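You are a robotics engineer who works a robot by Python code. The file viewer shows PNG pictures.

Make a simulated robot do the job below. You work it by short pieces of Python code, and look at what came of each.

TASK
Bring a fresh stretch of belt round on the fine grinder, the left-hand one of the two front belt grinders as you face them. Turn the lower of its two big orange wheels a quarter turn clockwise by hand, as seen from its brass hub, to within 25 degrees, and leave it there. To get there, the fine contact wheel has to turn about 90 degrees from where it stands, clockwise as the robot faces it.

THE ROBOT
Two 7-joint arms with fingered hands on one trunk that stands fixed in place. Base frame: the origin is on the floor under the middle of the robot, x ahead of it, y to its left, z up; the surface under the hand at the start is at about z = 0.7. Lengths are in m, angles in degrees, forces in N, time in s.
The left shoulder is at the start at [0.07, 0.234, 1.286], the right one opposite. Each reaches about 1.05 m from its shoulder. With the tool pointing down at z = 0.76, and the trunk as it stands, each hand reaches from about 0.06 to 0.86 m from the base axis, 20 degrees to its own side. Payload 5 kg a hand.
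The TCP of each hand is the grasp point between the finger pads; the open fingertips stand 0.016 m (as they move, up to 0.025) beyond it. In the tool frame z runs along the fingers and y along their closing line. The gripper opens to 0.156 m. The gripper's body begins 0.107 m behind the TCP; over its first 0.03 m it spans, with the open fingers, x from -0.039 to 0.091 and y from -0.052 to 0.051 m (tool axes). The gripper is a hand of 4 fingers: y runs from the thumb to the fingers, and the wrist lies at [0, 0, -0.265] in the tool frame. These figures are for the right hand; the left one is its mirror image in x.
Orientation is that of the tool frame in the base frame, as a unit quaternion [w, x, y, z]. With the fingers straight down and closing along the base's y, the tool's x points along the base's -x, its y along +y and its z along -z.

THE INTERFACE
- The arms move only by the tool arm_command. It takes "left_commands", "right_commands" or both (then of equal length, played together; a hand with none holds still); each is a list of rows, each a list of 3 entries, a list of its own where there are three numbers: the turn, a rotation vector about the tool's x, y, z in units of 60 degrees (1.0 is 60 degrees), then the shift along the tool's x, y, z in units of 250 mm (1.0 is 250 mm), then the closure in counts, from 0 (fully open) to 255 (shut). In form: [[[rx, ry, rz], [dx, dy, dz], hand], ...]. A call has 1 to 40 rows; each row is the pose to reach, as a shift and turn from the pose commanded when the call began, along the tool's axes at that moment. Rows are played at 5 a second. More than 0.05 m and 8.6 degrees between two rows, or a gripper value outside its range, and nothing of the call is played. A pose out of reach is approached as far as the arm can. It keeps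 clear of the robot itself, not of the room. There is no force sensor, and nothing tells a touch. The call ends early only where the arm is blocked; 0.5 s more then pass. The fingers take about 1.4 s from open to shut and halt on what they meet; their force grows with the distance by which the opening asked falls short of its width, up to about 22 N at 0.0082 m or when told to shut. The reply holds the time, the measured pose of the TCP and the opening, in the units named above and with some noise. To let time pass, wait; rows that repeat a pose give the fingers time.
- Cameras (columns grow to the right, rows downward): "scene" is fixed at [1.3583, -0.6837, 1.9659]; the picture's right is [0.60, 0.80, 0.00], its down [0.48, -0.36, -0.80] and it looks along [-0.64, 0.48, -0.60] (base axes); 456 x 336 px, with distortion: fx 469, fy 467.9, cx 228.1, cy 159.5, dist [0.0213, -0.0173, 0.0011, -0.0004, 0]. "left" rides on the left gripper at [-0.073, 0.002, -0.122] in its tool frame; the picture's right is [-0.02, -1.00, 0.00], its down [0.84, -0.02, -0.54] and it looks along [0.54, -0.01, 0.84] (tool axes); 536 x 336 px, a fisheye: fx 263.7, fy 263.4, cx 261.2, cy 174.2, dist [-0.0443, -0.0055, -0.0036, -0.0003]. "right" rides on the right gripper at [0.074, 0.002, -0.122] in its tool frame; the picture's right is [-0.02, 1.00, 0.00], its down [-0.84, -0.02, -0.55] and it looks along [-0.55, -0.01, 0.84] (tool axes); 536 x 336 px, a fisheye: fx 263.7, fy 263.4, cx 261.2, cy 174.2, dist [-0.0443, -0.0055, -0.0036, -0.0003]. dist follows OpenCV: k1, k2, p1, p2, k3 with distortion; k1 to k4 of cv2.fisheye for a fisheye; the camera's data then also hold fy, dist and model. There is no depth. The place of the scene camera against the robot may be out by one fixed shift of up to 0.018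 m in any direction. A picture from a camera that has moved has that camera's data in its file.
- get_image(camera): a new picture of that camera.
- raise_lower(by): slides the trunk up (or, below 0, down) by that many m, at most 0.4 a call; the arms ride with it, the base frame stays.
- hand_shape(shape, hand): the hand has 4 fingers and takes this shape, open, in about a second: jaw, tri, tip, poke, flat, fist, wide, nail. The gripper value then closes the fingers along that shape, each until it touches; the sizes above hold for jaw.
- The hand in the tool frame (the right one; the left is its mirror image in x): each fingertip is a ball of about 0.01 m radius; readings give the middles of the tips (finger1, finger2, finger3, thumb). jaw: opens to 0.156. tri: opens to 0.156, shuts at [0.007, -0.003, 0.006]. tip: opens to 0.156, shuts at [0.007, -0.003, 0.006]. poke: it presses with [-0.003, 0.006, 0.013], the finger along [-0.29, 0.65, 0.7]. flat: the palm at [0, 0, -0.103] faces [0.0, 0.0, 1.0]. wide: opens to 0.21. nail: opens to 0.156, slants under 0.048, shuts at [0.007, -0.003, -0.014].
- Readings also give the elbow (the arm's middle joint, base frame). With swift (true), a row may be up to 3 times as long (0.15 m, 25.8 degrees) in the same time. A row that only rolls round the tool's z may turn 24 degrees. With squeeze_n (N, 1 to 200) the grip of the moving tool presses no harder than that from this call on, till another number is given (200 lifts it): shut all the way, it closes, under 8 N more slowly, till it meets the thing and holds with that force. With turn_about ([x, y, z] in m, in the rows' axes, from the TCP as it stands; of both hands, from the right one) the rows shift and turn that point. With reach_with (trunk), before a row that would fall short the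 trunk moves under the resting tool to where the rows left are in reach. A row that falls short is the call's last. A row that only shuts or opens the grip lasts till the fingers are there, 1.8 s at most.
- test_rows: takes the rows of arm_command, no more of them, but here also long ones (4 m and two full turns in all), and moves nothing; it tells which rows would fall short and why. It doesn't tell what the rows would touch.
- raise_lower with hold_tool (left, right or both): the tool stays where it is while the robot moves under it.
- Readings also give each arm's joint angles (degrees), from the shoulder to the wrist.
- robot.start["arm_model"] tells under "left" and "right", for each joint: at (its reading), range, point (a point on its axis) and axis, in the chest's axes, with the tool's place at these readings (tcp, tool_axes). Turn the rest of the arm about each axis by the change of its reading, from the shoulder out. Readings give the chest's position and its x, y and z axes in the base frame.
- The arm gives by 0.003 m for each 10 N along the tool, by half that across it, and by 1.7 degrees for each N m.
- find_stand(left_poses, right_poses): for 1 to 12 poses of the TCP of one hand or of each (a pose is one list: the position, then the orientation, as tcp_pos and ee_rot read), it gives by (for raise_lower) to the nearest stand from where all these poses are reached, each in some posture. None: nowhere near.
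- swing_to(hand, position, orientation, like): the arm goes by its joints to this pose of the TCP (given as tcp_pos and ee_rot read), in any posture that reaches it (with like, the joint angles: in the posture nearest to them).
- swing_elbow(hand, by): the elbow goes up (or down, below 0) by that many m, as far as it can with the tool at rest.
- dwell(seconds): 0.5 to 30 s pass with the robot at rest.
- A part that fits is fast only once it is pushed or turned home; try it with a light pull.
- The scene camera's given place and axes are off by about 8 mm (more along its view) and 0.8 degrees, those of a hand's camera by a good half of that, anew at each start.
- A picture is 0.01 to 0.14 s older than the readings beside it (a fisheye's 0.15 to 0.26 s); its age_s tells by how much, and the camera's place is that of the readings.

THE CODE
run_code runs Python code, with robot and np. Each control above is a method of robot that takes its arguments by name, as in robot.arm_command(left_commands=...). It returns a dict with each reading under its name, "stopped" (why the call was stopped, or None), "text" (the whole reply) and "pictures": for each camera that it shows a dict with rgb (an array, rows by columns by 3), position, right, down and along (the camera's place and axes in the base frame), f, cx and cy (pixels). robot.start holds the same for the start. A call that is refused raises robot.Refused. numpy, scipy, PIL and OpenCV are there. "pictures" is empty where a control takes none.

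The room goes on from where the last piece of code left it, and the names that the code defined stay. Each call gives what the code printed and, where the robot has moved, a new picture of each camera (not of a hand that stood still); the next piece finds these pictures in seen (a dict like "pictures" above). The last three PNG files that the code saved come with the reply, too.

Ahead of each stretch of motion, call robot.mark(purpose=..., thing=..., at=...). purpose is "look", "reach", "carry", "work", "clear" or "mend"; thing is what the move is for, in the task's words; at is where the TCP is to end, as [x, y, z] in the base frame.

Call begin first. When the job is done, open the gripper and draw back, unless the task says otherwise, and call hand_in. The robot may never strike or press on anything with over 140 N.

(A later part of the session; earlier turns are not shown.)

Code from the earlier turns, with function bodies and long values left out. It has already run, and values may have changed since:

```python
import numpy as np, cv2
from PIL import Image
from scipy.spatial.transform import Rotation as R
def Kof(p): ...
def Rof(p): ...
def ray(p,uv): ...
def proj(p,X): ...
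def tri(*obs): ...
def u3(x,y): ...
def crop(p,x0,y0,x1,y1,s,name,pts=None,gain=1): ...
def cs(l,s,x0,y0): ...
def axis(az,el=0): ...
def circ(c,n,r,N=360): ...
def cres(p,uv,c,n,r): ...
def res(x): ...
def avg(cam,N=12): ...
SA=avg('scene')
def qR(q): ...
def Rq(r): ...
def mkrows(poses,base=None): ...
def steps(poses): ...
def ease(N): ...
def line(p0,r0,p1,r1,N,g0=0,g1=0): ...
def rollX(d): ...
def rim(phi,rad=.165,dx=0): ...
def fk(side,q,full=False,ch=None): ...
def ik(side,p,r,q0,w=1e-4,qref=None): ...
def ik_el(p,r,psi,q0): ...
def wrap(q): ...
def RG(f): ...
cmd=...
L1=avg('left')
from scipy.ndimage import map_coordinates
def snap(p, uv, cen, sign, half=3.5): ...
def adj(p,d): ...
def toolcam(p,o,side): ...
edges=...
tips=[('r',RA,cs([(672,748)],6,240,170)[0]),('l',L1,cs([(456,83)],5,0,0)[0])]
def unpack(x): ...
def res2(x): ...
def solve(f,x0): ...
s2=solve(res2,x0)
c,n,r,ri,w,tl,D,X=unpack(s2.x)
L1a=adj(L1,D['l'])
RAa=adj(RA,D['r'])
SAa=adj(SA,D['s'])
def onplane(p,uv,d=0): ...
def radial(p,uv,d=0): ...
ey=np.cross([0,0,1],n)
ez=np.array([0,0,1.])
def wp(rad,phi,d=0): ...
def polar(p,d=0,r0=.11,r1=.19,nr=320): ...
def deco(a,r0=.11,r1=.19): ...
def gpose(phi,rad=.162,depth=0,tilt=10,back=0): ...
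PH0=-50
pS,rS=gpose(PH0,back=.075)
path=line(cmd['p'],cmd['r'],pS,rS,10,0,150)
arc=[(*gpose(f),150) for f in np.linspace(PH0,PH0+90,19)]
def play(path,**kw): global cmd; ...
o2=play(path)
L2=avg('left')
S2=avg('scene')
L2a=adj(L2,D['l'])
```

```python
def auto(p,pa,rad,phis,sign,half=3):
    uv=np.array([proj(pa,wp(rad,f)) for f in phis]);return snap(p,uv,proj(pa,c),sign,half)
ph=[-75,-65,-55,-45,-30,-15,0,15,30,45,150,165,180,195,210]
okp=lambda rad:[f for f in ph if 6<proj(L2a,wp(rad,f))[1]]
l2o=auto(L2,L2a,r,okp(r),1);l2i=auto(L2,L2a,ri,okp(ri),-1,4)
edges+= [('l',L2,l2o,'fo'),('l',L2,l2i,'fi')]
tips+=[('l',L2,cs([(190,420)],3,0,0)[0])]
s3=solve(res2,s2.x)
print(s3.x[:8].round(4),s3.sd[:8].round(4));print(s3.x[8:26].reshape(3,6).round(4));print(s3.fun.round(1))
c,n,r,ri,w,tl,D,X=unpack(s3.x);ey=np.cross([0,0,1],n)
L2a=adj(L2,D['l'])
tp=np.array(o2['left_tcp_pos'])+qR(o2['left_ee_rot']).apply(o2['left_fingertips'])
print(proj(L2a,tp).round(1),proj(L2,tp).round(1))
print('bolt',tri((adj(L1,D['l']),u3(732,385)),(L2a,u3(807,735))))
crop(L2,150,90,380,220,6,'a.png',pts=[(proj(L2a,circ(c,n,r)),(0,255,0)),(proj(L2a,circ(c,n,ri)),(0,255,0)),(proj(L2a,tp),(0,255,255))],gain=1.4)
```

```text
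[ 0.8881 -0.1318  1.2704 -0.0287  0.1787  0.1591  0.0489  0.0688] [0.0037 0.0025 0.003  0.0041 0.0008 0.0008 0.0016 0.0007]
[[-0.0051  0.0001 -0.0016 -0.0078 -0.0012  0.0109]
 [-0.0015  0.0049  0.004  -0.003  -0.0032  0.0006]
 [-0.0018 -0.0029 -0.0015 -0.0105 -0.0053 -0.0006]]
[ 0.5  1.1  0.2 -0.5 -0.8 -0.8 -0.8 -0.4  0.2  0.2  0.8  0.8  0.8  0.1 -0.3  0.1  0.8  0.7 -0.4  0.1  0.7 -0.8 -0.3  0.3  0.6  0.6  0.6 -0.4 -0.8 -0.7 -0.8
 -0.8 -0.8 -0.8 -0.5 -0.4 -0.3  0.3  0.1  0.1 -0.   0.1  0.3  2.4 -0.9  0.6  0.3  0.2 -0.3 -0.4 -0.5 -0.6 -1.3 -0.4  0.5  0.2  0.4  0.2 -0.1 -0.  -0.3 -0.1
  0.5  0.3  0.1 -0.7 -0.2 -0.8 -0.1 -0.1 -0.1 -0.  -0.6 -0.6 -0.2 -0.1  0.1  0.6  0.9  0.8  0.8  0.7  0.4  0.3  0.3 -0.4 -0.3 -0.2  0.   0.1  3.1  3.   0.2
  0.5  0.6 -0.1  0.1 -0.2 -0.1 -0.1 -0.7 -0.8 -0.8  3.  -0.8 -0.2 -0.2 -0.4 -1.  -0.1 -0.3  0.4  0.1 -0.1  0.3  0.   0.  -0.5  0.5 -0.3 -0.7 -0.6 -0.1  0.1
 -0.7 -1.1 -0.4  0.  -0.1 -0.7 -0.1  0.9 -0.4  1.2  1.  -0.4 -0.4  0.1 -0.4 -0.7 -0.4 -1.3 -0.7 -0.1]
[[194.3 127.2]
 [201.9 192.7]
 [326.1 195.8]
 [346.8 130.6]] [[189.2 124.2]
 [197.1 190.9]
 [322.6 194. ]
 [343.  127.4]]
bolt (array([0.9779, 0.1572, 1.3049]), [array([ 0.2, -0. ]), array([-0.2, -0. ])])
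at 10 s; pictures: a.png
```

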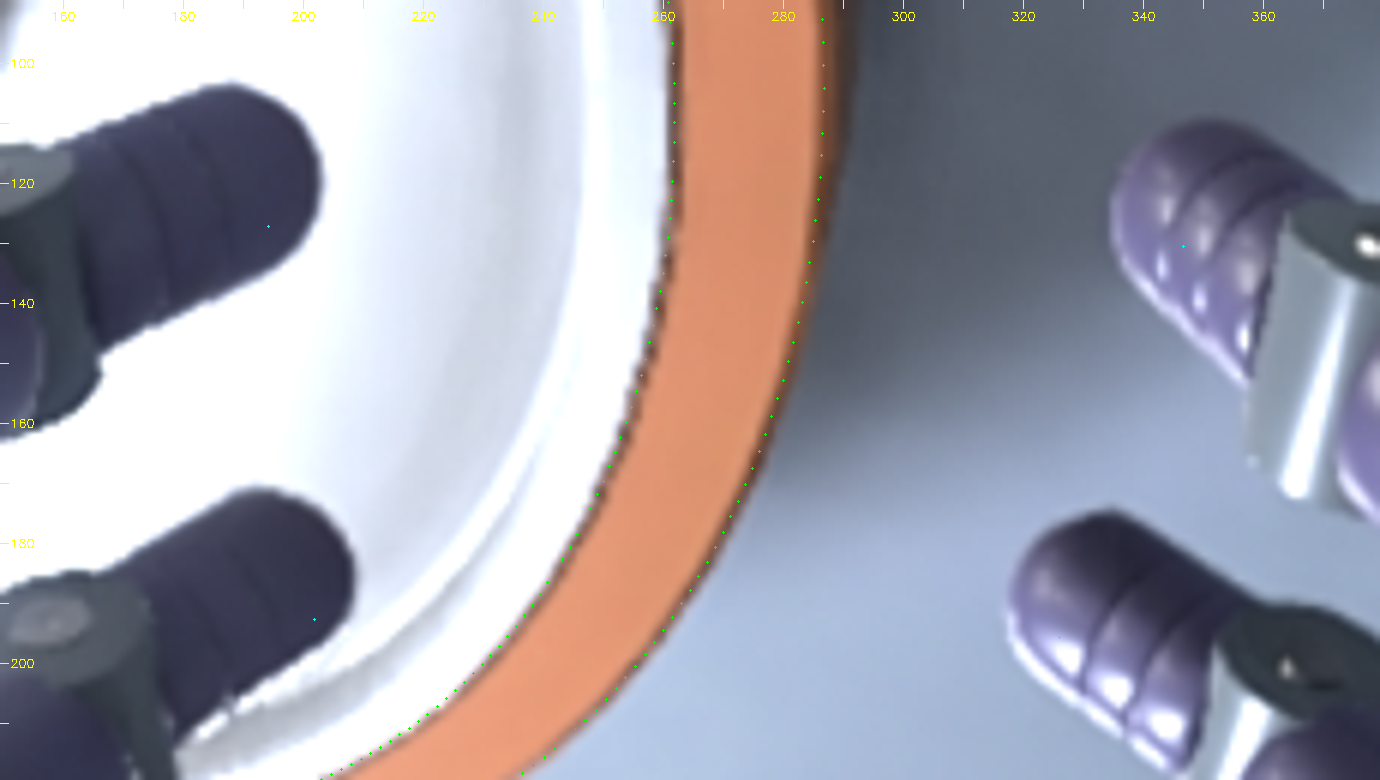

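```python
tobs=np.array([(187,119),(194,186),(332,189),(350,125.)])
ft=np.array(o2['left_fingertips']);T2=np.array(o2['left_tcp_pos']);Q2=qR(o2['left_ee_rot'])
def res3(x):
    f=ft+np.c_[np.zeros(4),np.sign(ft[:,1])*x[-2],np.full(4,x[-1])]
    return np.r_[res2(x[:-2]),((proj(adj(L2,x[20:26]),T2+Q2.apply(f))-tobs)/1.5).ravel(),x[-2:]/.003]
s4=solve(res3,np.r_[s3.x,0,0])
print(s4.x[:8].round(4),s4.sd[:8].round(4),s4.x[20:26].round(4),s4.x[-2:].round(4),s4.fun[-10:].round(1))
c,n,r,ri,w,tl,D,X=unpack(s4.x[:-2]);ey=np.cross([0,0,1],n)
RAD,DEP=.162,.005
pG,rG=gpose(PH0,RAD,DEP);print(pG)
path=line(cmd['p'],cmd['r'],pG,rG,7,150,150)
robot.mark(purpose='reach',thing='rim of the lower orange wheel',at=pG.tolist())
o3=play(path)
err=np.linalg.norm(np.array(o3['left_tcp_pos'])-pG)
if o3['stopped'] is None and err<.004:
    o3=play([(pG,rG,255)])
L3=avg('left');S3=avg('scene');L3a=adj(L3,D['l'])
crop(L3,0,0,536,336,3,'a.png',pts=[(proj(L3a,circ(c,n,r)),(0,255,0)),(proj(L3a,circ(c,n,ri)),(0,255,0)),(proj(L3a,circ(c,n,.148)),(0,0,255))])
def tipsW(o):
    t=np.array(o['left_tcp_pos'])+qR(o['left_ee_rot']).apply(o['left_fingertips'])-c
    return np.c_[np.hypot(t@ey,t@ez)*1000,np.degrees(np.arctan2(t@ez,t@ey)),t@n*1000].round(1)
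print(tipsW(o3))
```

```text
[ 0.8877 -0.1292  1.2713 -0.0277  0.1788  0.1592  0.0487  0.0689] [0.0027 0.0014 0.0016 0.0039 0.0006 0.0005 0.0016 0.0007] [-0.0011 -0.0001 -0.0009 -0.0107 -0.0048  0.0009] [0.0041 0.0023] [-0.2  1.1  0.6  0.  -0.9  0.1  0.8 -0.6  1.4  0.8]
[ 0.89556765 -0.02526547  1.14721494]
stopped None t 11.8
left_tcp_pos [0.8907, -0.0243, 1.1464]
left_finger_gap 0.0643
left_fingertips [[-0.0219, 0.0405, 0.0066], [0.0222, 0.0413, 0.006], [0.0221, -0.0424, 0.0061], [-0.0222, -0.0421, 0.0064]]
left_joint angles [85.4, 23.5, -114.0, 77.9, -29.6, -56.7, 88.5]
left_elbow [0.4002, 0.3442, 1.2402]
chest position [-0.0013, 0.0002, 1.2805]
err mm [-4.9  1.  -0.8] deg [-0.1 -0.7 -0.4]
[[124.  -60.1  -0.9]
 [123.6 -39.6  -1.8]
 [204.9 -43.8  14. ]
 [204.5 -56.2  14.3]]
at 12 s; pictures: scene, left, a.png
```

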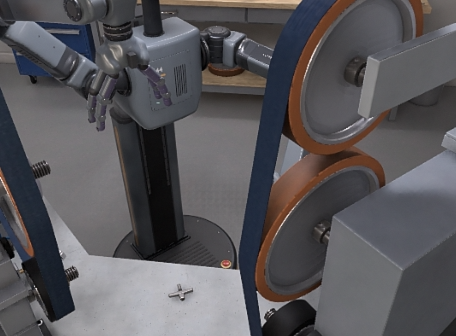

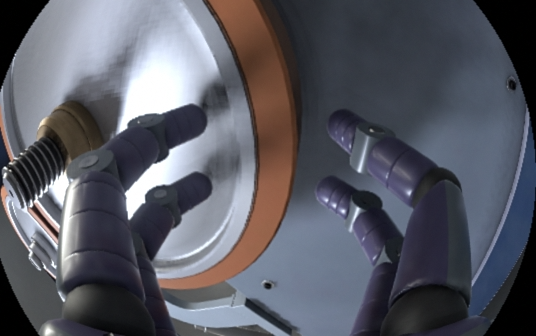

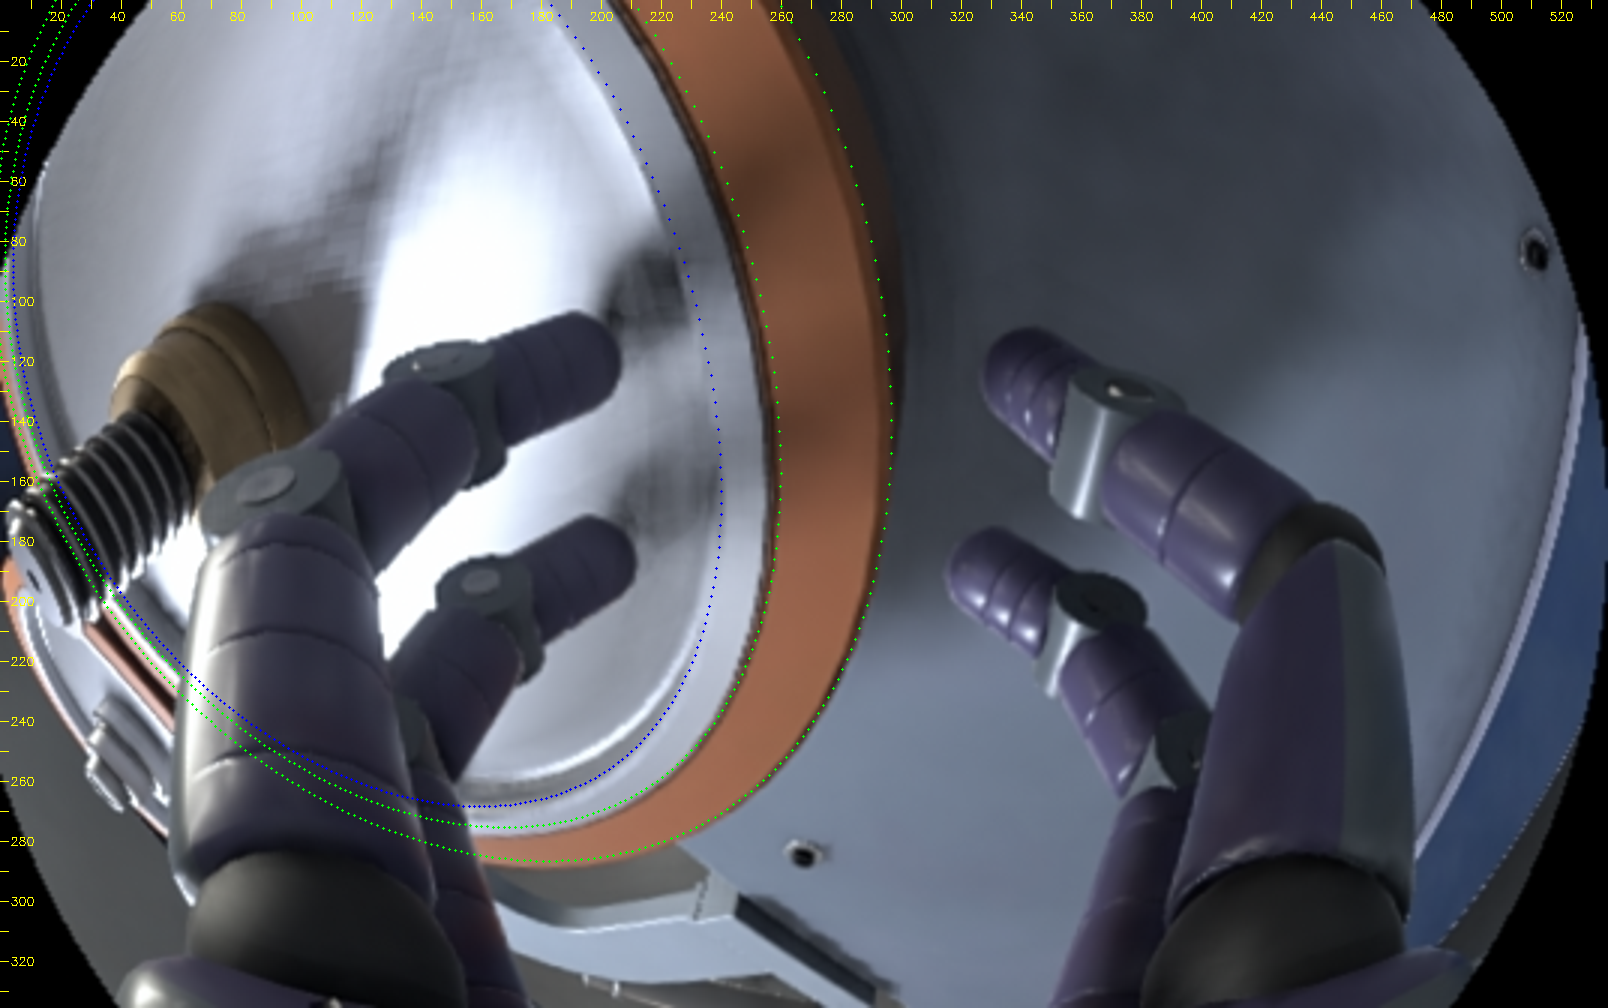

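```python
def rd(N=10):
    os_=[robot.get_image(camera='left') for _ in range(N)]
    if 'left_tcp_pos' not in os_[0]: print(os_[0].keys(),os_[0]['text']);return None
    return {k:np.mean([o[k] for o in os_],0) for k in('left_tcp_pos','left_ee_rot','left_fingertips','left_finger_gap','chest position','time_s')}
a=rd();print(a)
print(L3['position'],cmd['p']+cmd['r'].apply([-.073,.002,-.122]))
print(L2['position'],pS+rS.apply([-.073,.002,-.122]))
if a: print(((a['left_tcp_pos']-pG)*1000).round(1),tipsW(a))
```

```text
dict_keys(['stopped', 'text', 'taken', 'pictures']) taken
None
[ 0.7689 -0.0649  1.0838] [ 0.77391446 -0.06548477  1.08557154]
[ 0.696  -0.0554  1.0762] [ 0.69389232 -0.054773    1.07684607]
at 12 s; pictures: none, as the robot has not moved
```

```python
ph=[-72,-66,-60,-52,-45,-38,-30,-20,-10,0,10,20,30,40]
okp=lambda rad:[f for f in ph if 6<proj(L3a,wp(rad,f))[1] and proj(L3a,wp(rad,f))[0]>165]
def snap2(p,pa,rad,phis,sign,half=7):
    im=p['rgb'].astype(float);O=im[...,0]-im[...,2];out=[]
    for f in phis:
        u=proj(pa,wp(rad,f));t=proj(pa,wp(rad,f+1))-u;d=np.array([t[1],-t[0]]);d/=np.linalg.norm(d)
        if d@(proj(pa,wp(rad+.002,f))-u)<0:d=-d
        t=np.linspace(-half,half,113);q=u+np.outer(t,d)
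        v=map_coordinates(O,[q[:,1],q[:,0]],order=3,mode='nearest');dv=-sign*np.gradient(v)
        wv=np.clip(dv-.5*dv.max(),0,None);out.append(u+d*(wv@t)/wv.sum())
    return np.array(out)
l3o=snap2(L3,L3a,r,okp(r),1);l3i=snap2(L3,L3a,ri,okp(ri),-1)
L2a=adj(L2,D['l'])
l2i=snap2(L2,L2a,ri,[-65,-55,-45,-30,-15,0,15,30,45,150,165,180,195],-1,4)
edges=edges[:8]+[('l',L2,l2i,'fi'),('l',L3,l3o,'fo'),('l',L3,l3i,'fi')]
tips=tips[:3]+[('l',L3,cs([(33,580)],3,0,0)[0])]
bolts=[[(L1,u3(732,385)),(L2,u3(807,735)),(L3,u3(803,855))],[(L2,u3(1409,185)),(L3,u3(1537,253))]]
def res4(x):
    B=x[-6:].reshape(2,3)
    return np.r_[res3(x[:-6]),np.concatenate([(proj(adj(p,x[20:26]),b)-np.array(uv))/.7 for b,ob in zip(B,bolts) for p,uv in ob])]
s5=solve(res4,np.r_[s4.x,.978,.157,1.305,.97,.15,1.0])
print(s5.x[:8].round(4),s5.sd[:8].round(4),s5.x[20:26].round(4),s5.x[-8:].round(4));print(s5.fun.round(1))
c,n,r,ri,w,tl,D,X=unpack(s5.x[:-8]);ey=np.cross([0,0,1],n)
print(tipsW(o3));L3a=adj(L3,D['l'])
crop(L3,130,0,380,310,4,'a.png',pts=[(proj(L3a,circ(c,n,r)),(0,255,0)),(proj(L3a,circ(c,n,ri)),(0,255,0)),(proj(L3a,circ(c,n,.148)),(0,0,255)),(proj(L3a,circ(c+n*.015,n,.148)),(255,0,0))])
```

```text
[ 0.8832 -0.1306  1.2694 -0.0271  0.1784  0.1585  0.0488  0.0685] [0.0026 0.0014 0.0017 0.004  0.0006 0.0006 0.0016 0.0009] [ 0.0006 -0.     -0.0015 -0.0117 -0.0168  0.0047] [0.0041 0.0018 0.9723 0.156  1.3073 0.9725 0.0577 0.9301]
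[ 0.5  1.1  0.2 -0.6 -0.8 -0.8 -0.8 -0.5  0.2  0.2  0.7  0.8  0.7  0.1 -0.4  0.   0.7  0.6 -0.4  0.   0.6 -0.6 -0.2  0.4  0.7  0.6  0.7 -0.2 -0.7 -0.6 -0.7
 -0.7 -0.7 -0.8 -0.4 -0.2 -0.2  0.4  0.2  0.1 -0.   0.2  0.4  2.6 -0.8  0.4  0.1  0.  -0.5 -0.6 -0.7 -0.7 -1.4 -0.5  0.3 -0.   0.1 -0.1 -0.3 -0.1 -0.2  0.
  0.7  0.4  0.2 -0.5  0.  -0.4 -0.2 -0.4 -0.6 -0.5 -1.1 -1.1 -0.6 -0.5 -0.2  0.2  0.4  0.3  0.3  0.4  0.6  0.4  0.4 -0.   0.6  1.2  1.7  1.6  4.4  3.9  0.8
  1.3  1.8 -1.4 -2.  -1.4 -0.5 -0.5  0.   0.2  6.2  6.   0.4  0.6  0.7 -3.6 -1.4 -1.  -2.  -1.7  0.1  0.3  1.3  0.9  0.4 -0.  -0.8 -1.6  1.2  0.8  2.2  0.8
  0.8  0.3 -0.1 -1.2 -1.7 -2.1 -2.7 -1.2 -0.4 -1.4 -0.1 -3.1  0.9  1.2 -3.8  0.3 -0.   0.  -0.9  0.6 -0.7 -0.6 -0.5  0.1 -0.1 -0.2 -2.3 -0.5  0.   0.4 -0.5
 -0.1  0.7 -0.1  0.5  0.7 -0.1 -0.1  0.3  0.2 -0.  -0.4 -1.5 -2.1  0.6 -0.3  1.4  1.   0.2 -0.5 -0.   0.7 -0.9  1.4  0.6  0.  -0.2 -1.   0.7  0.7 -0.4 -0.
  0.   0.  -0. ]
[[123.2 -59.    3.6]
 [123.5 -38.5   2.7]
 [204.7 -43.1  18.5]
 [203.8 -55.6  18.9]]
at 12 s; pictures: a.png
```

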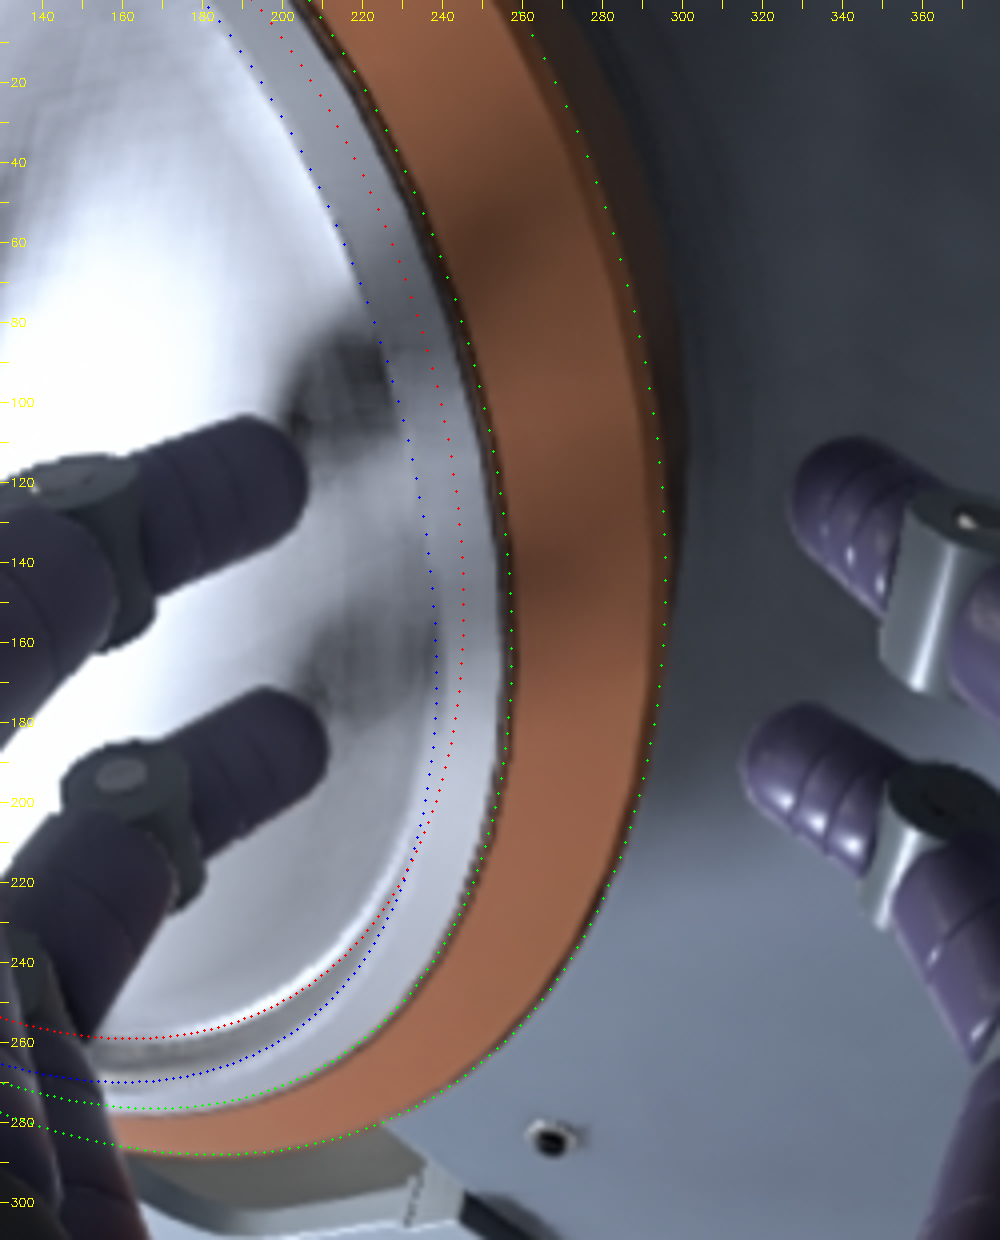

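```python
RAD,DEP=.1615,.005
pG,rG=gpose(PH0,RAD,DEP);print(pG)
robot.mark(purpose='reach',thing='rim of the lower orange wheel',at=pG.tolist())
o4=play([(pG,rG,170),(pG,rG,255)])
print(tipsW(o4))
L4=avg('left');S4=avg('scene');L4a=adj(L4,D['l'])
crop(L4,0,0,536,336,3,'a.png',pts=[(proj(L4a,circ(c,n,r)),(0,255,0)),(proj(L4a,circ(c,n,.148)),(0,0,255))])
crop(S4,295,205,345,255,12,'b.png',gain=1.8)
```

```text
[ 0.89100831 -0.02694622  1.14573223]
stopped None t 13.3
left_tcp_pos [0.8886, -0.0286, 1.1475]
left_finger_gap 0.0405
left_fingertips [[-0.0208, 0.032, 0.0056], [0.022, 0.0318, 0.0056], [0.0218, -0.0286, 0.007], [-0.0224, -0.0275, 0.005]]
left_joint angles [85.3, 23.5, -113.8, 78.5, -29.2, -57.2, 87.8]
left_elbow [0.4002, 0.3442, 1.2402]
chest position [-0.002, -0.0001, 1.2814]
err mm [-2.4 -1.7  1.8] deg [-0.2 -0.6 -0.4]
[[128.2 -59.4   2.2]
 [128.7 -40.2   2.2]
 [187.1 -43.4  14.8]
 [186.4 -57.   12.7]]
at 13 s; pictures: scene, left, a.png, b.png
```

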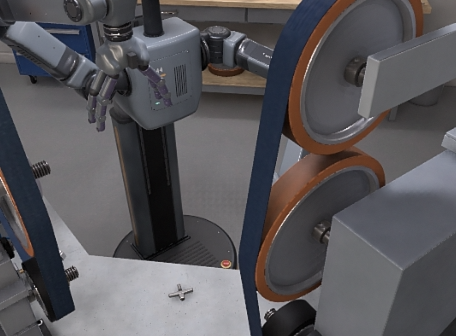

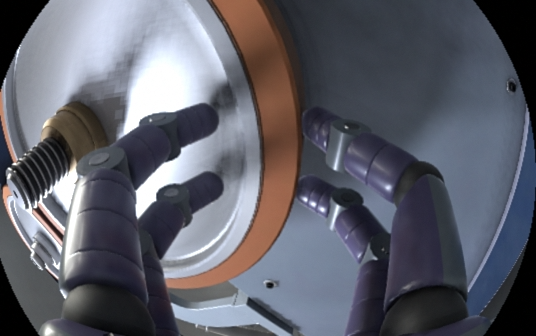

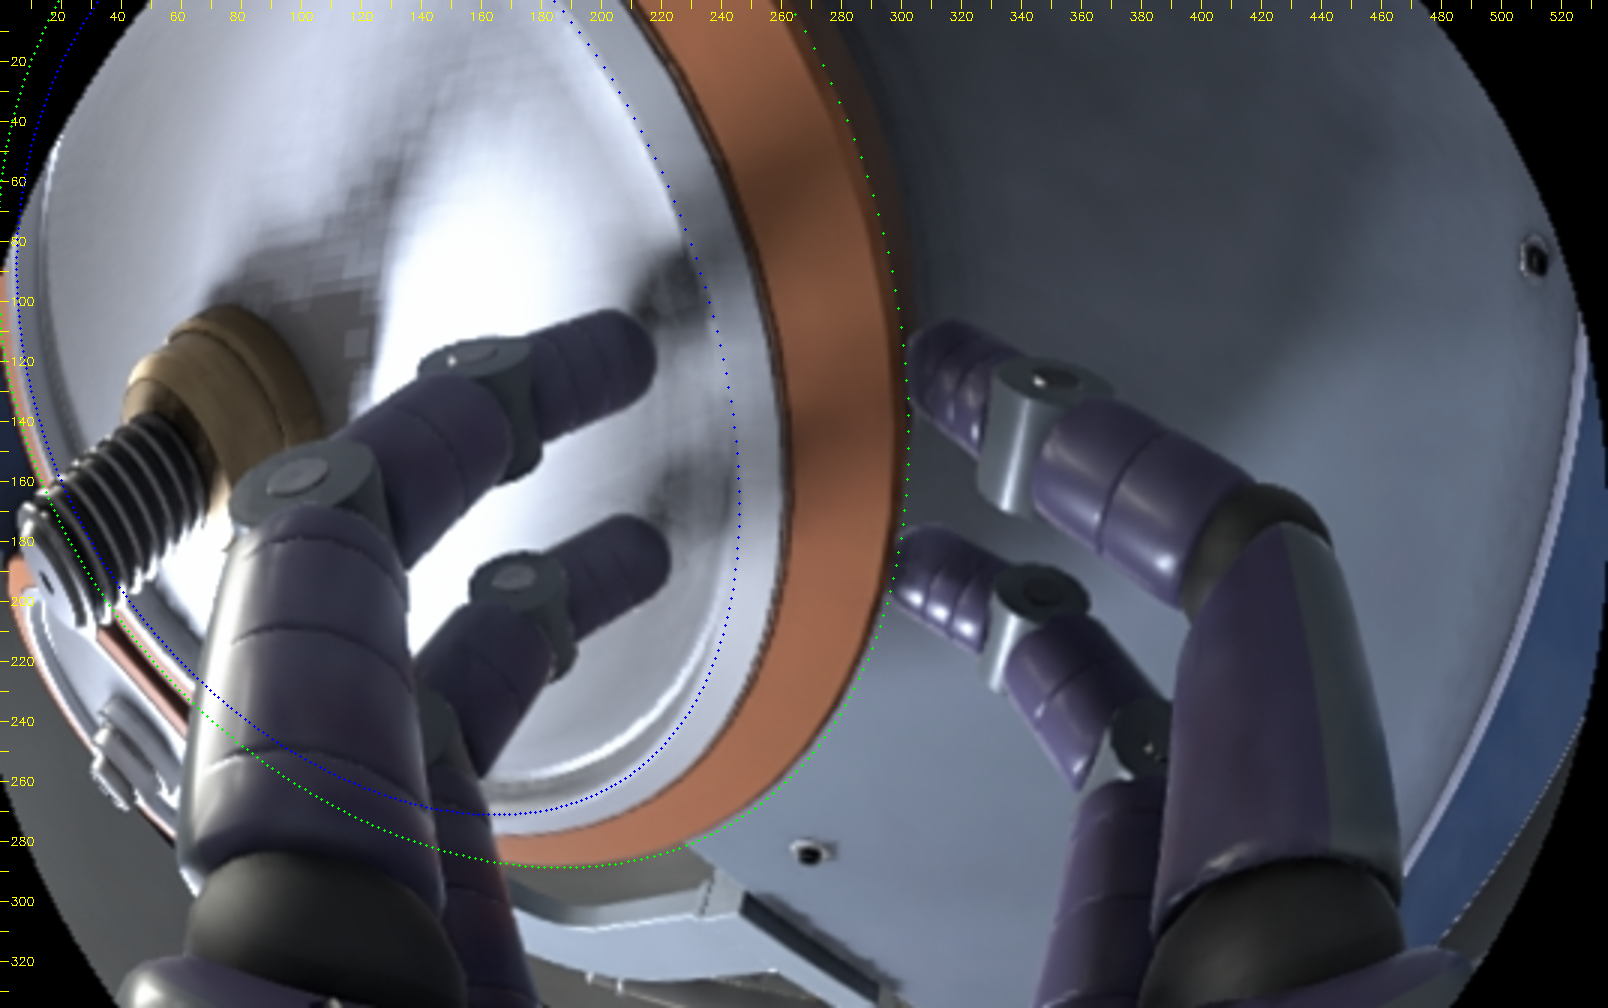

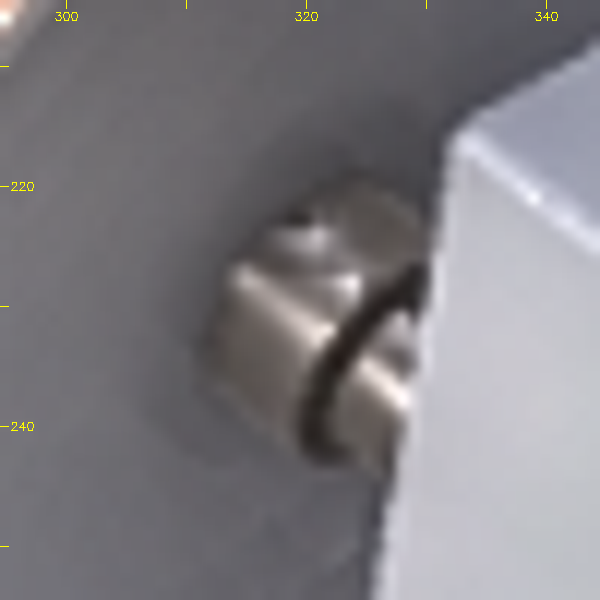

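```python
robot.mark(purpose='work',thing='turn the lower orange wheel a quarter turn clockwise',at=gpose(PH0+90,RAD,DEP)[0].tolist())
path=[(*gpose(PH0+30*s,RAD,DEP),255) for s in ease(7)]
print(steps(path))
o5=play(path);print(tipsW(o5))
L5=avg('left');S5=avg('scene');L5a=adj(L5,D['l'])
crop(L5,0,0,536,336,3,'a.png',pts=[(proj(L5a,circ(c,n,r)),(0,255,0)),(proj(L5a,circ(c,n,.148)),(0,0,255))])
crop(S5,295,205,345,255,12,'b.png',gain=1.8)
```

```text
(np.float64(0.01645175285348627), np.float64(5.839158212148133))
stopped None t 15.2
left_tcp_pos [0.8863, 0.0189, 1.2142]
left_finger_gap 0.0322
left_fingertips [[-0.0221, 0.02, 0.0057], [0.0226, 0.0186, 0.0072], [0.0217, -0.0272, 0.0055], [-0.0224, -0.0275, 0.005]]
left_joint angles [101.1, 32.3, -121.7, 89.5, -19.7, -48.9, 58.1]
left_elbow [0.3748, 0.3984, 1.3194]
chest position [-0.0004, 0.0001, 1.277]
err mm [-6.  -2.1 -0. ] deg [ 0.1 -0.2 -0.6]
[[140.6 -29.4   0.9]
 [141.4 -11.1   2.7]
 [186.3 -13.5   9.5]
 [187.  -27.1   9. ]]
at 15 s; pictures: scene, left, a.png, b.png
```

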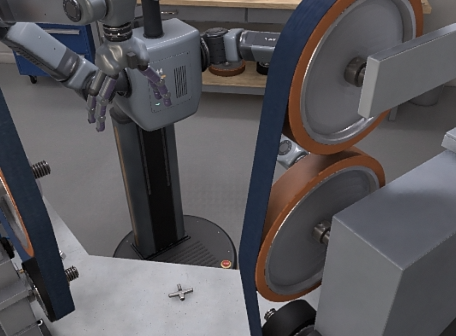

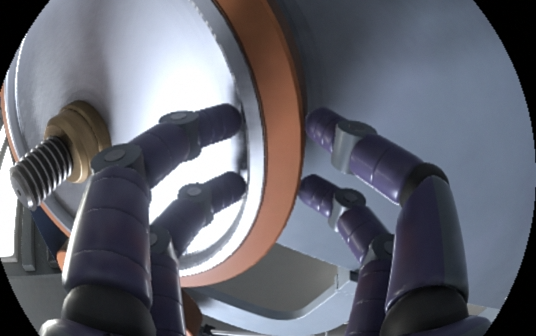

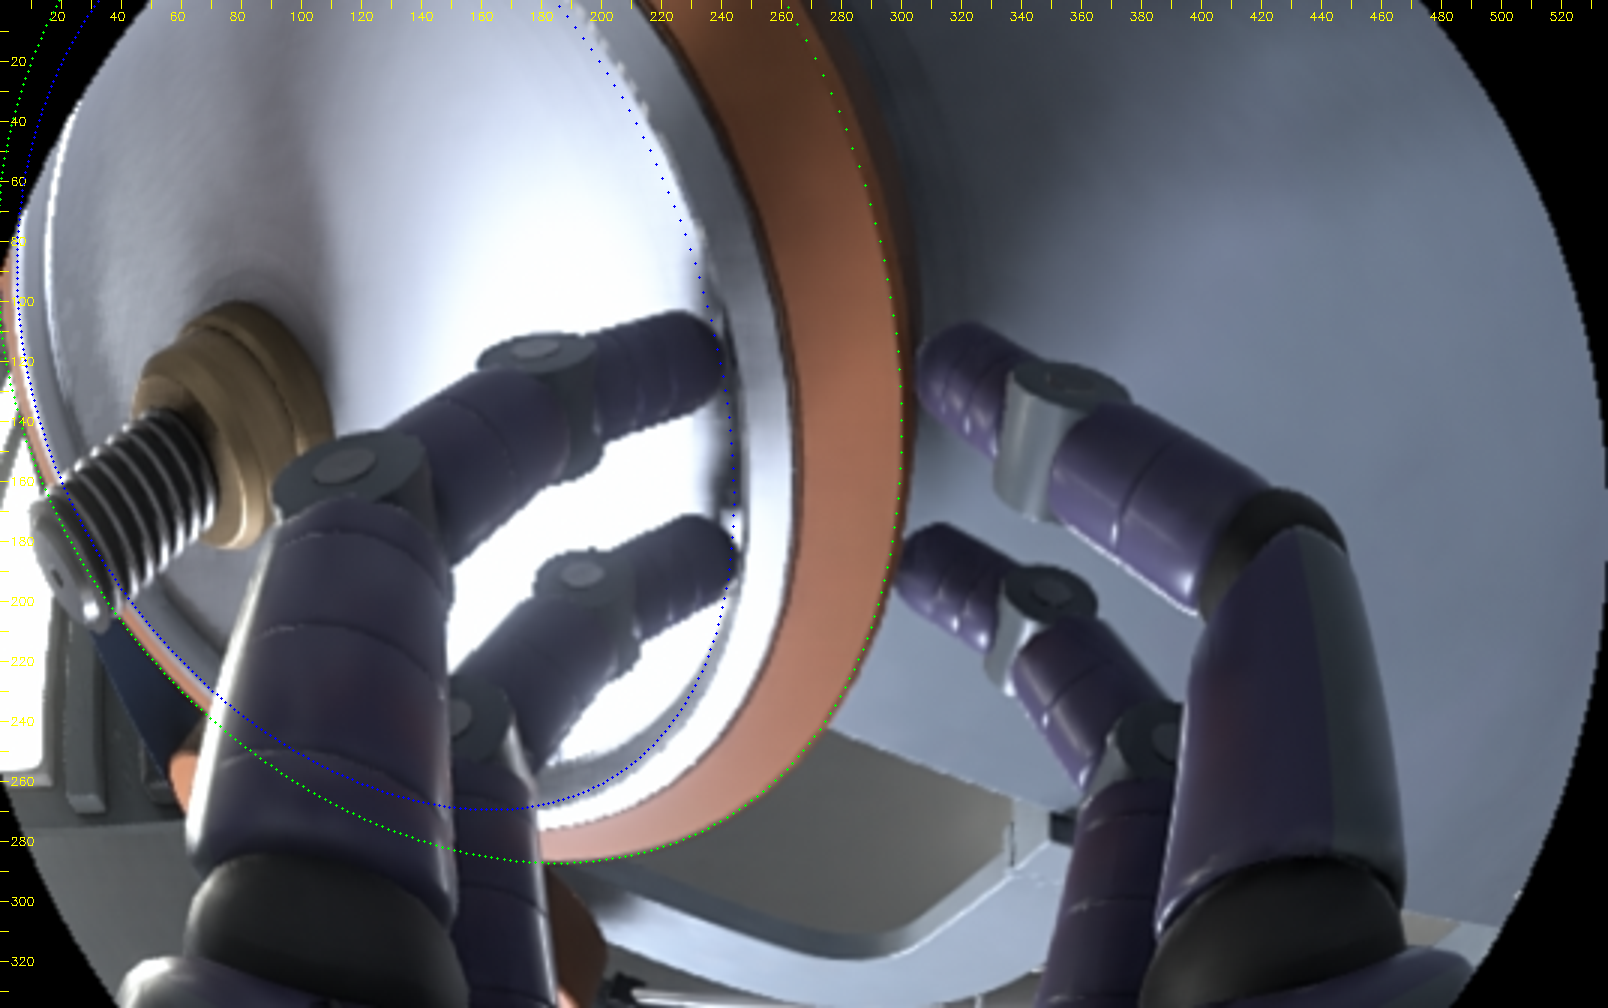

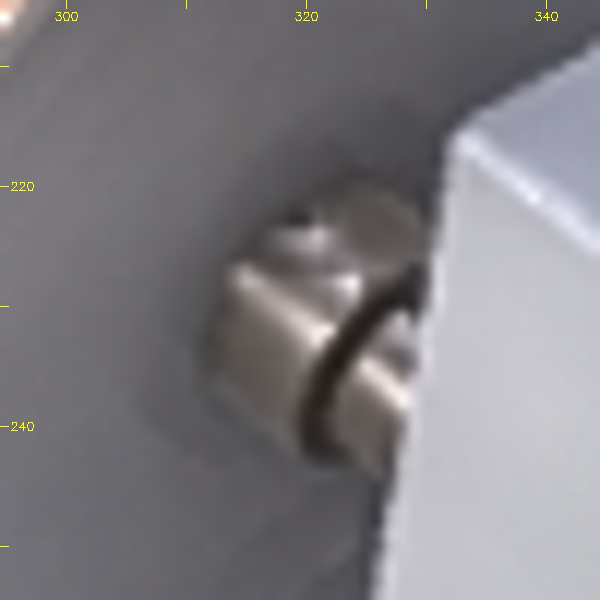

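```python
from scipy.ndimage import gaussian_filter
S5=avg('scene',40);L5=avg('left',40);L5a=adj(L5,D['l'])
def lg(p): return np.log(p['rgb'].mean(2)+5)
def hp(a,s=3): return a-gaussian_filter(a,s)
def big(a,s): return cv2.resize(np.clip(a,0,255).astype(np.uint8),None,fx=s,fy=s,interpolation=cv2.INTER_CUBIC)
bx=np.s_[130:320,240:400]
Image.fromarray(np.hstack([big(128+1500*hp(lg(S4)-lg(S3),6)[bx],4),big(128+1500*hp(lg(S5)-lg(S4),6)[bx],4)])).save('a.png')
bx=np.s_[0:300,0:320]
Image.fromarray(np.hstack([big(128+3000*hp(lg(L4))[bx],3),big(128+3000*hp(lg(L5))[bx],3)])).save('b.png')
bx=np.s_[90:220,0:130]
Image.fromarray(np.hstack([big(L4['rgb'][bx]*1.4,7),big(L5['rgb'][bx]*1.4,7)])).save('c.png')
```

```text
at 15 s; pictures: a.png, b.png, c.png
```

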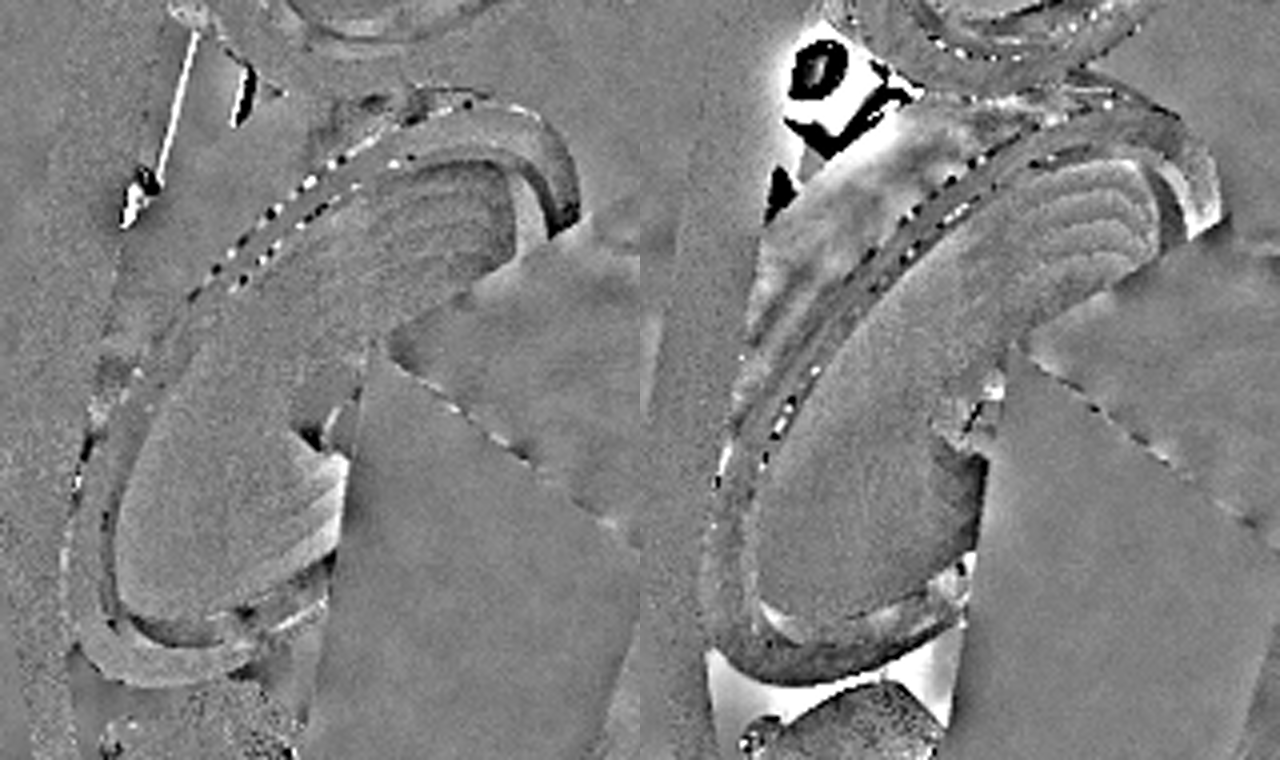

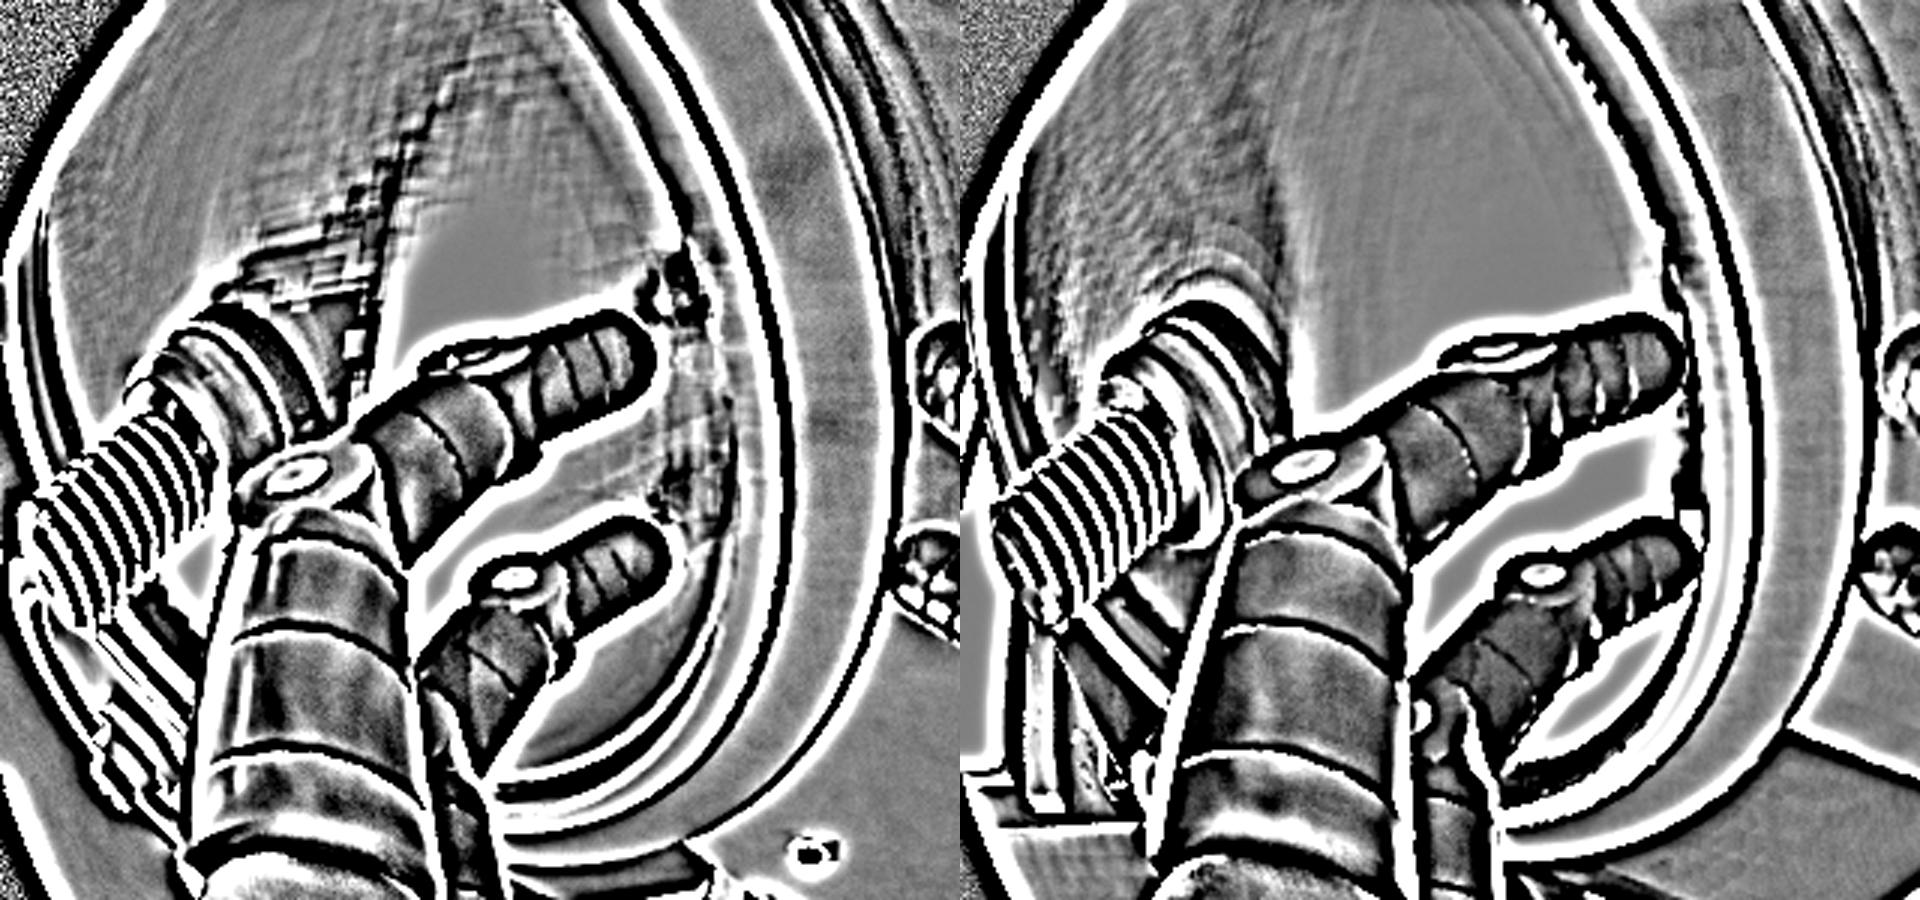

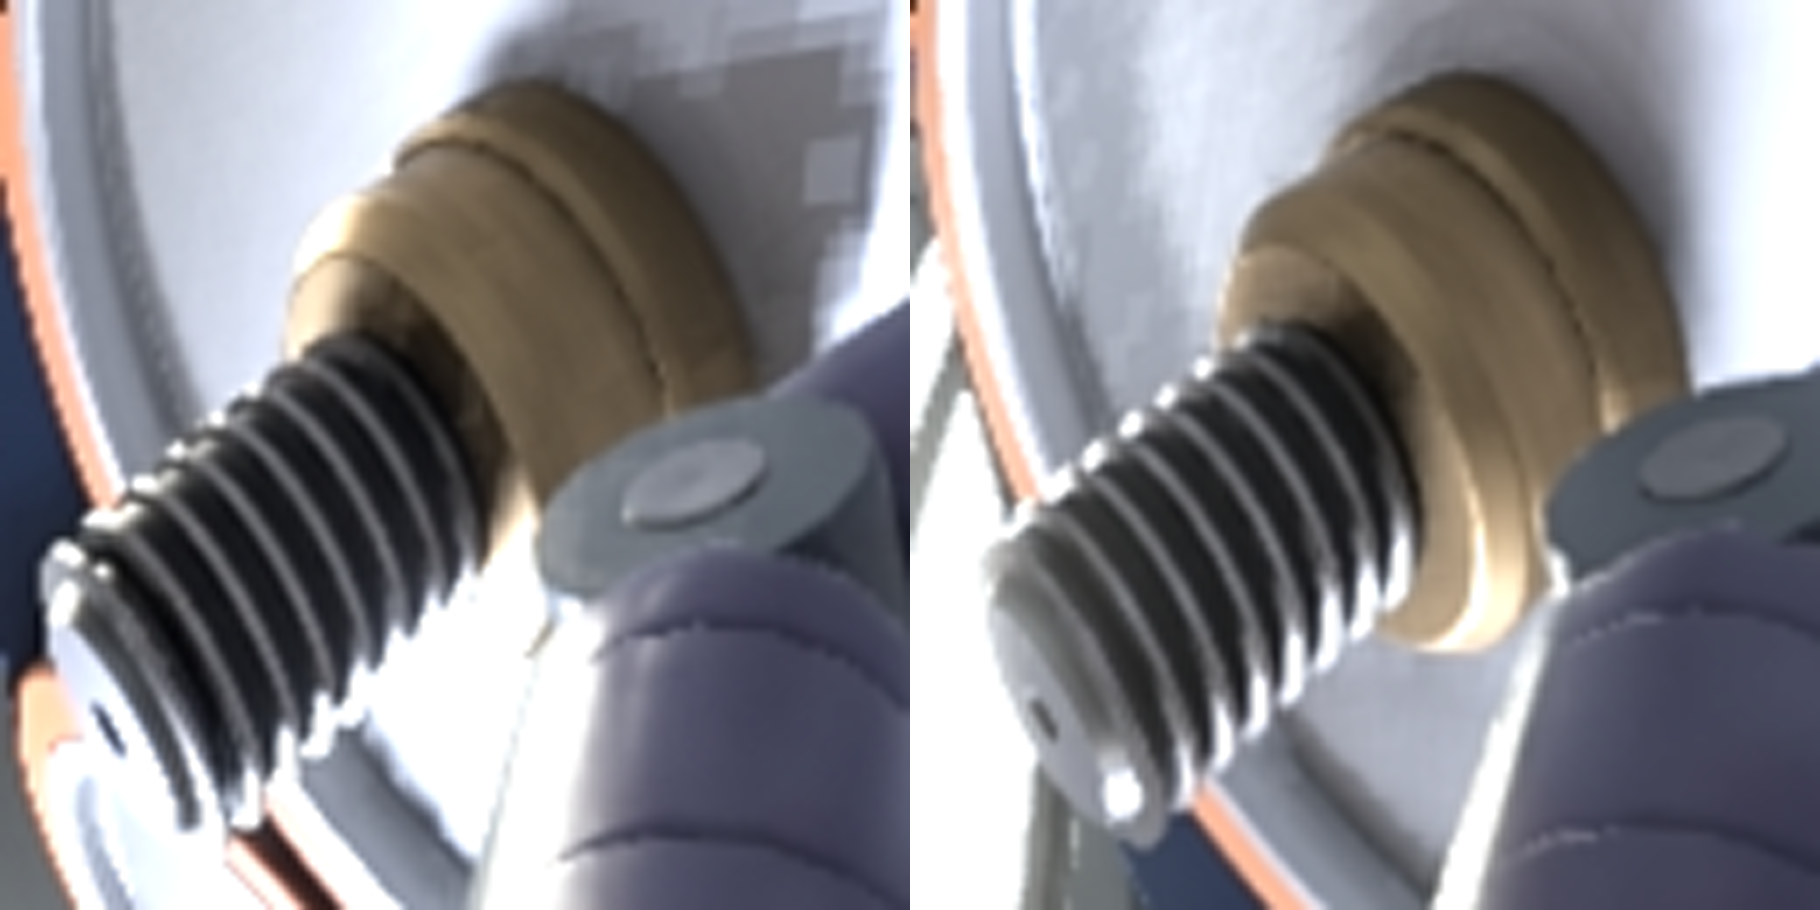

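```python
def samp(p,X):
    uv=np.nan_to_num(proj(p,X.reshape(-1,3)),nan=-9).reshape(*X.shape[:2],2).astype(np.float32)
    return cv2.remap(p['rgb'].astype(np.float32),uv[...,0],uv[...,1],cv2.INTER_CUBIC)
def er_(ph): ph=np.radians(ph);return np.cos(ph)[:,None]*ey+np.sin(ph)[:,None]*ez
PHS=np.arange(80,180,.25)
def tread(p):
    dd=np.linspace(.004,.045,54)
    return samp(adj(p,D['s']),c+dd[:,None,None]*n+r*er_(PHS)[None])
def face(p,phs,r0=.162,r1=.174):
    rr=np.linspace(r1,r0,30)
    return samp(adj(p,D['l']),c+rr[:,None,None]*er_(phs)[None])
def hpl(a,s=12):
    a=np.log(a.mean(2)+5);return gaussian_filter(a,1)-gaussian_filter(a,(s/3,s),mode='nearest')
T={k:tread(p) for k,p in(('SA',SA),('S2',S2),('S4',S4),('S5',S5))}
Image.fromarray(np.vstack([big(T[k]*1.3,3) for k in('SA','S5')]+[np.dstack([big(128+3000*hpl(T[k]),3)]*3) for k in T])).save('a.png')
phs=np.arange(-90,60,.125)
def hpf(a,s=16):
    a=np.log(a.mean(2)+5);return gaussian_filter(a,1)-gaussian_filter(a,(1,s),mode='nearest')
F={k:face(p,phs) for k,p in(('L2',L2),('L3',L3),('L4',L4),('L5',L5))}
Image.fromarray(np.vstack([cv2.resize(np.clip(128+8000*hpf(F[k]),0,255).astype(np.uint8),None,fx=1.3,fy=4) for k in F])).save('b.png')
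```

```text
code23:19: RuntimeWarning: invalid value encountered in log
  a=np.log(a.mean(2)+5);return gaussian_filter(a,1)-gaussian_filter(a,(1,s),mode='nearest')
code23:21: RuntimeWarning: invalid value encountered in cast
  Image.fromarray(np.vstack([cv2.resize(np.clip(128+8000*hpf(F[k]),0,255).astype(np.uint8),None,fx=1.3,fy=4) for k in F])).save('b.png')
at 15 s; pictures: a.png, b.png
```

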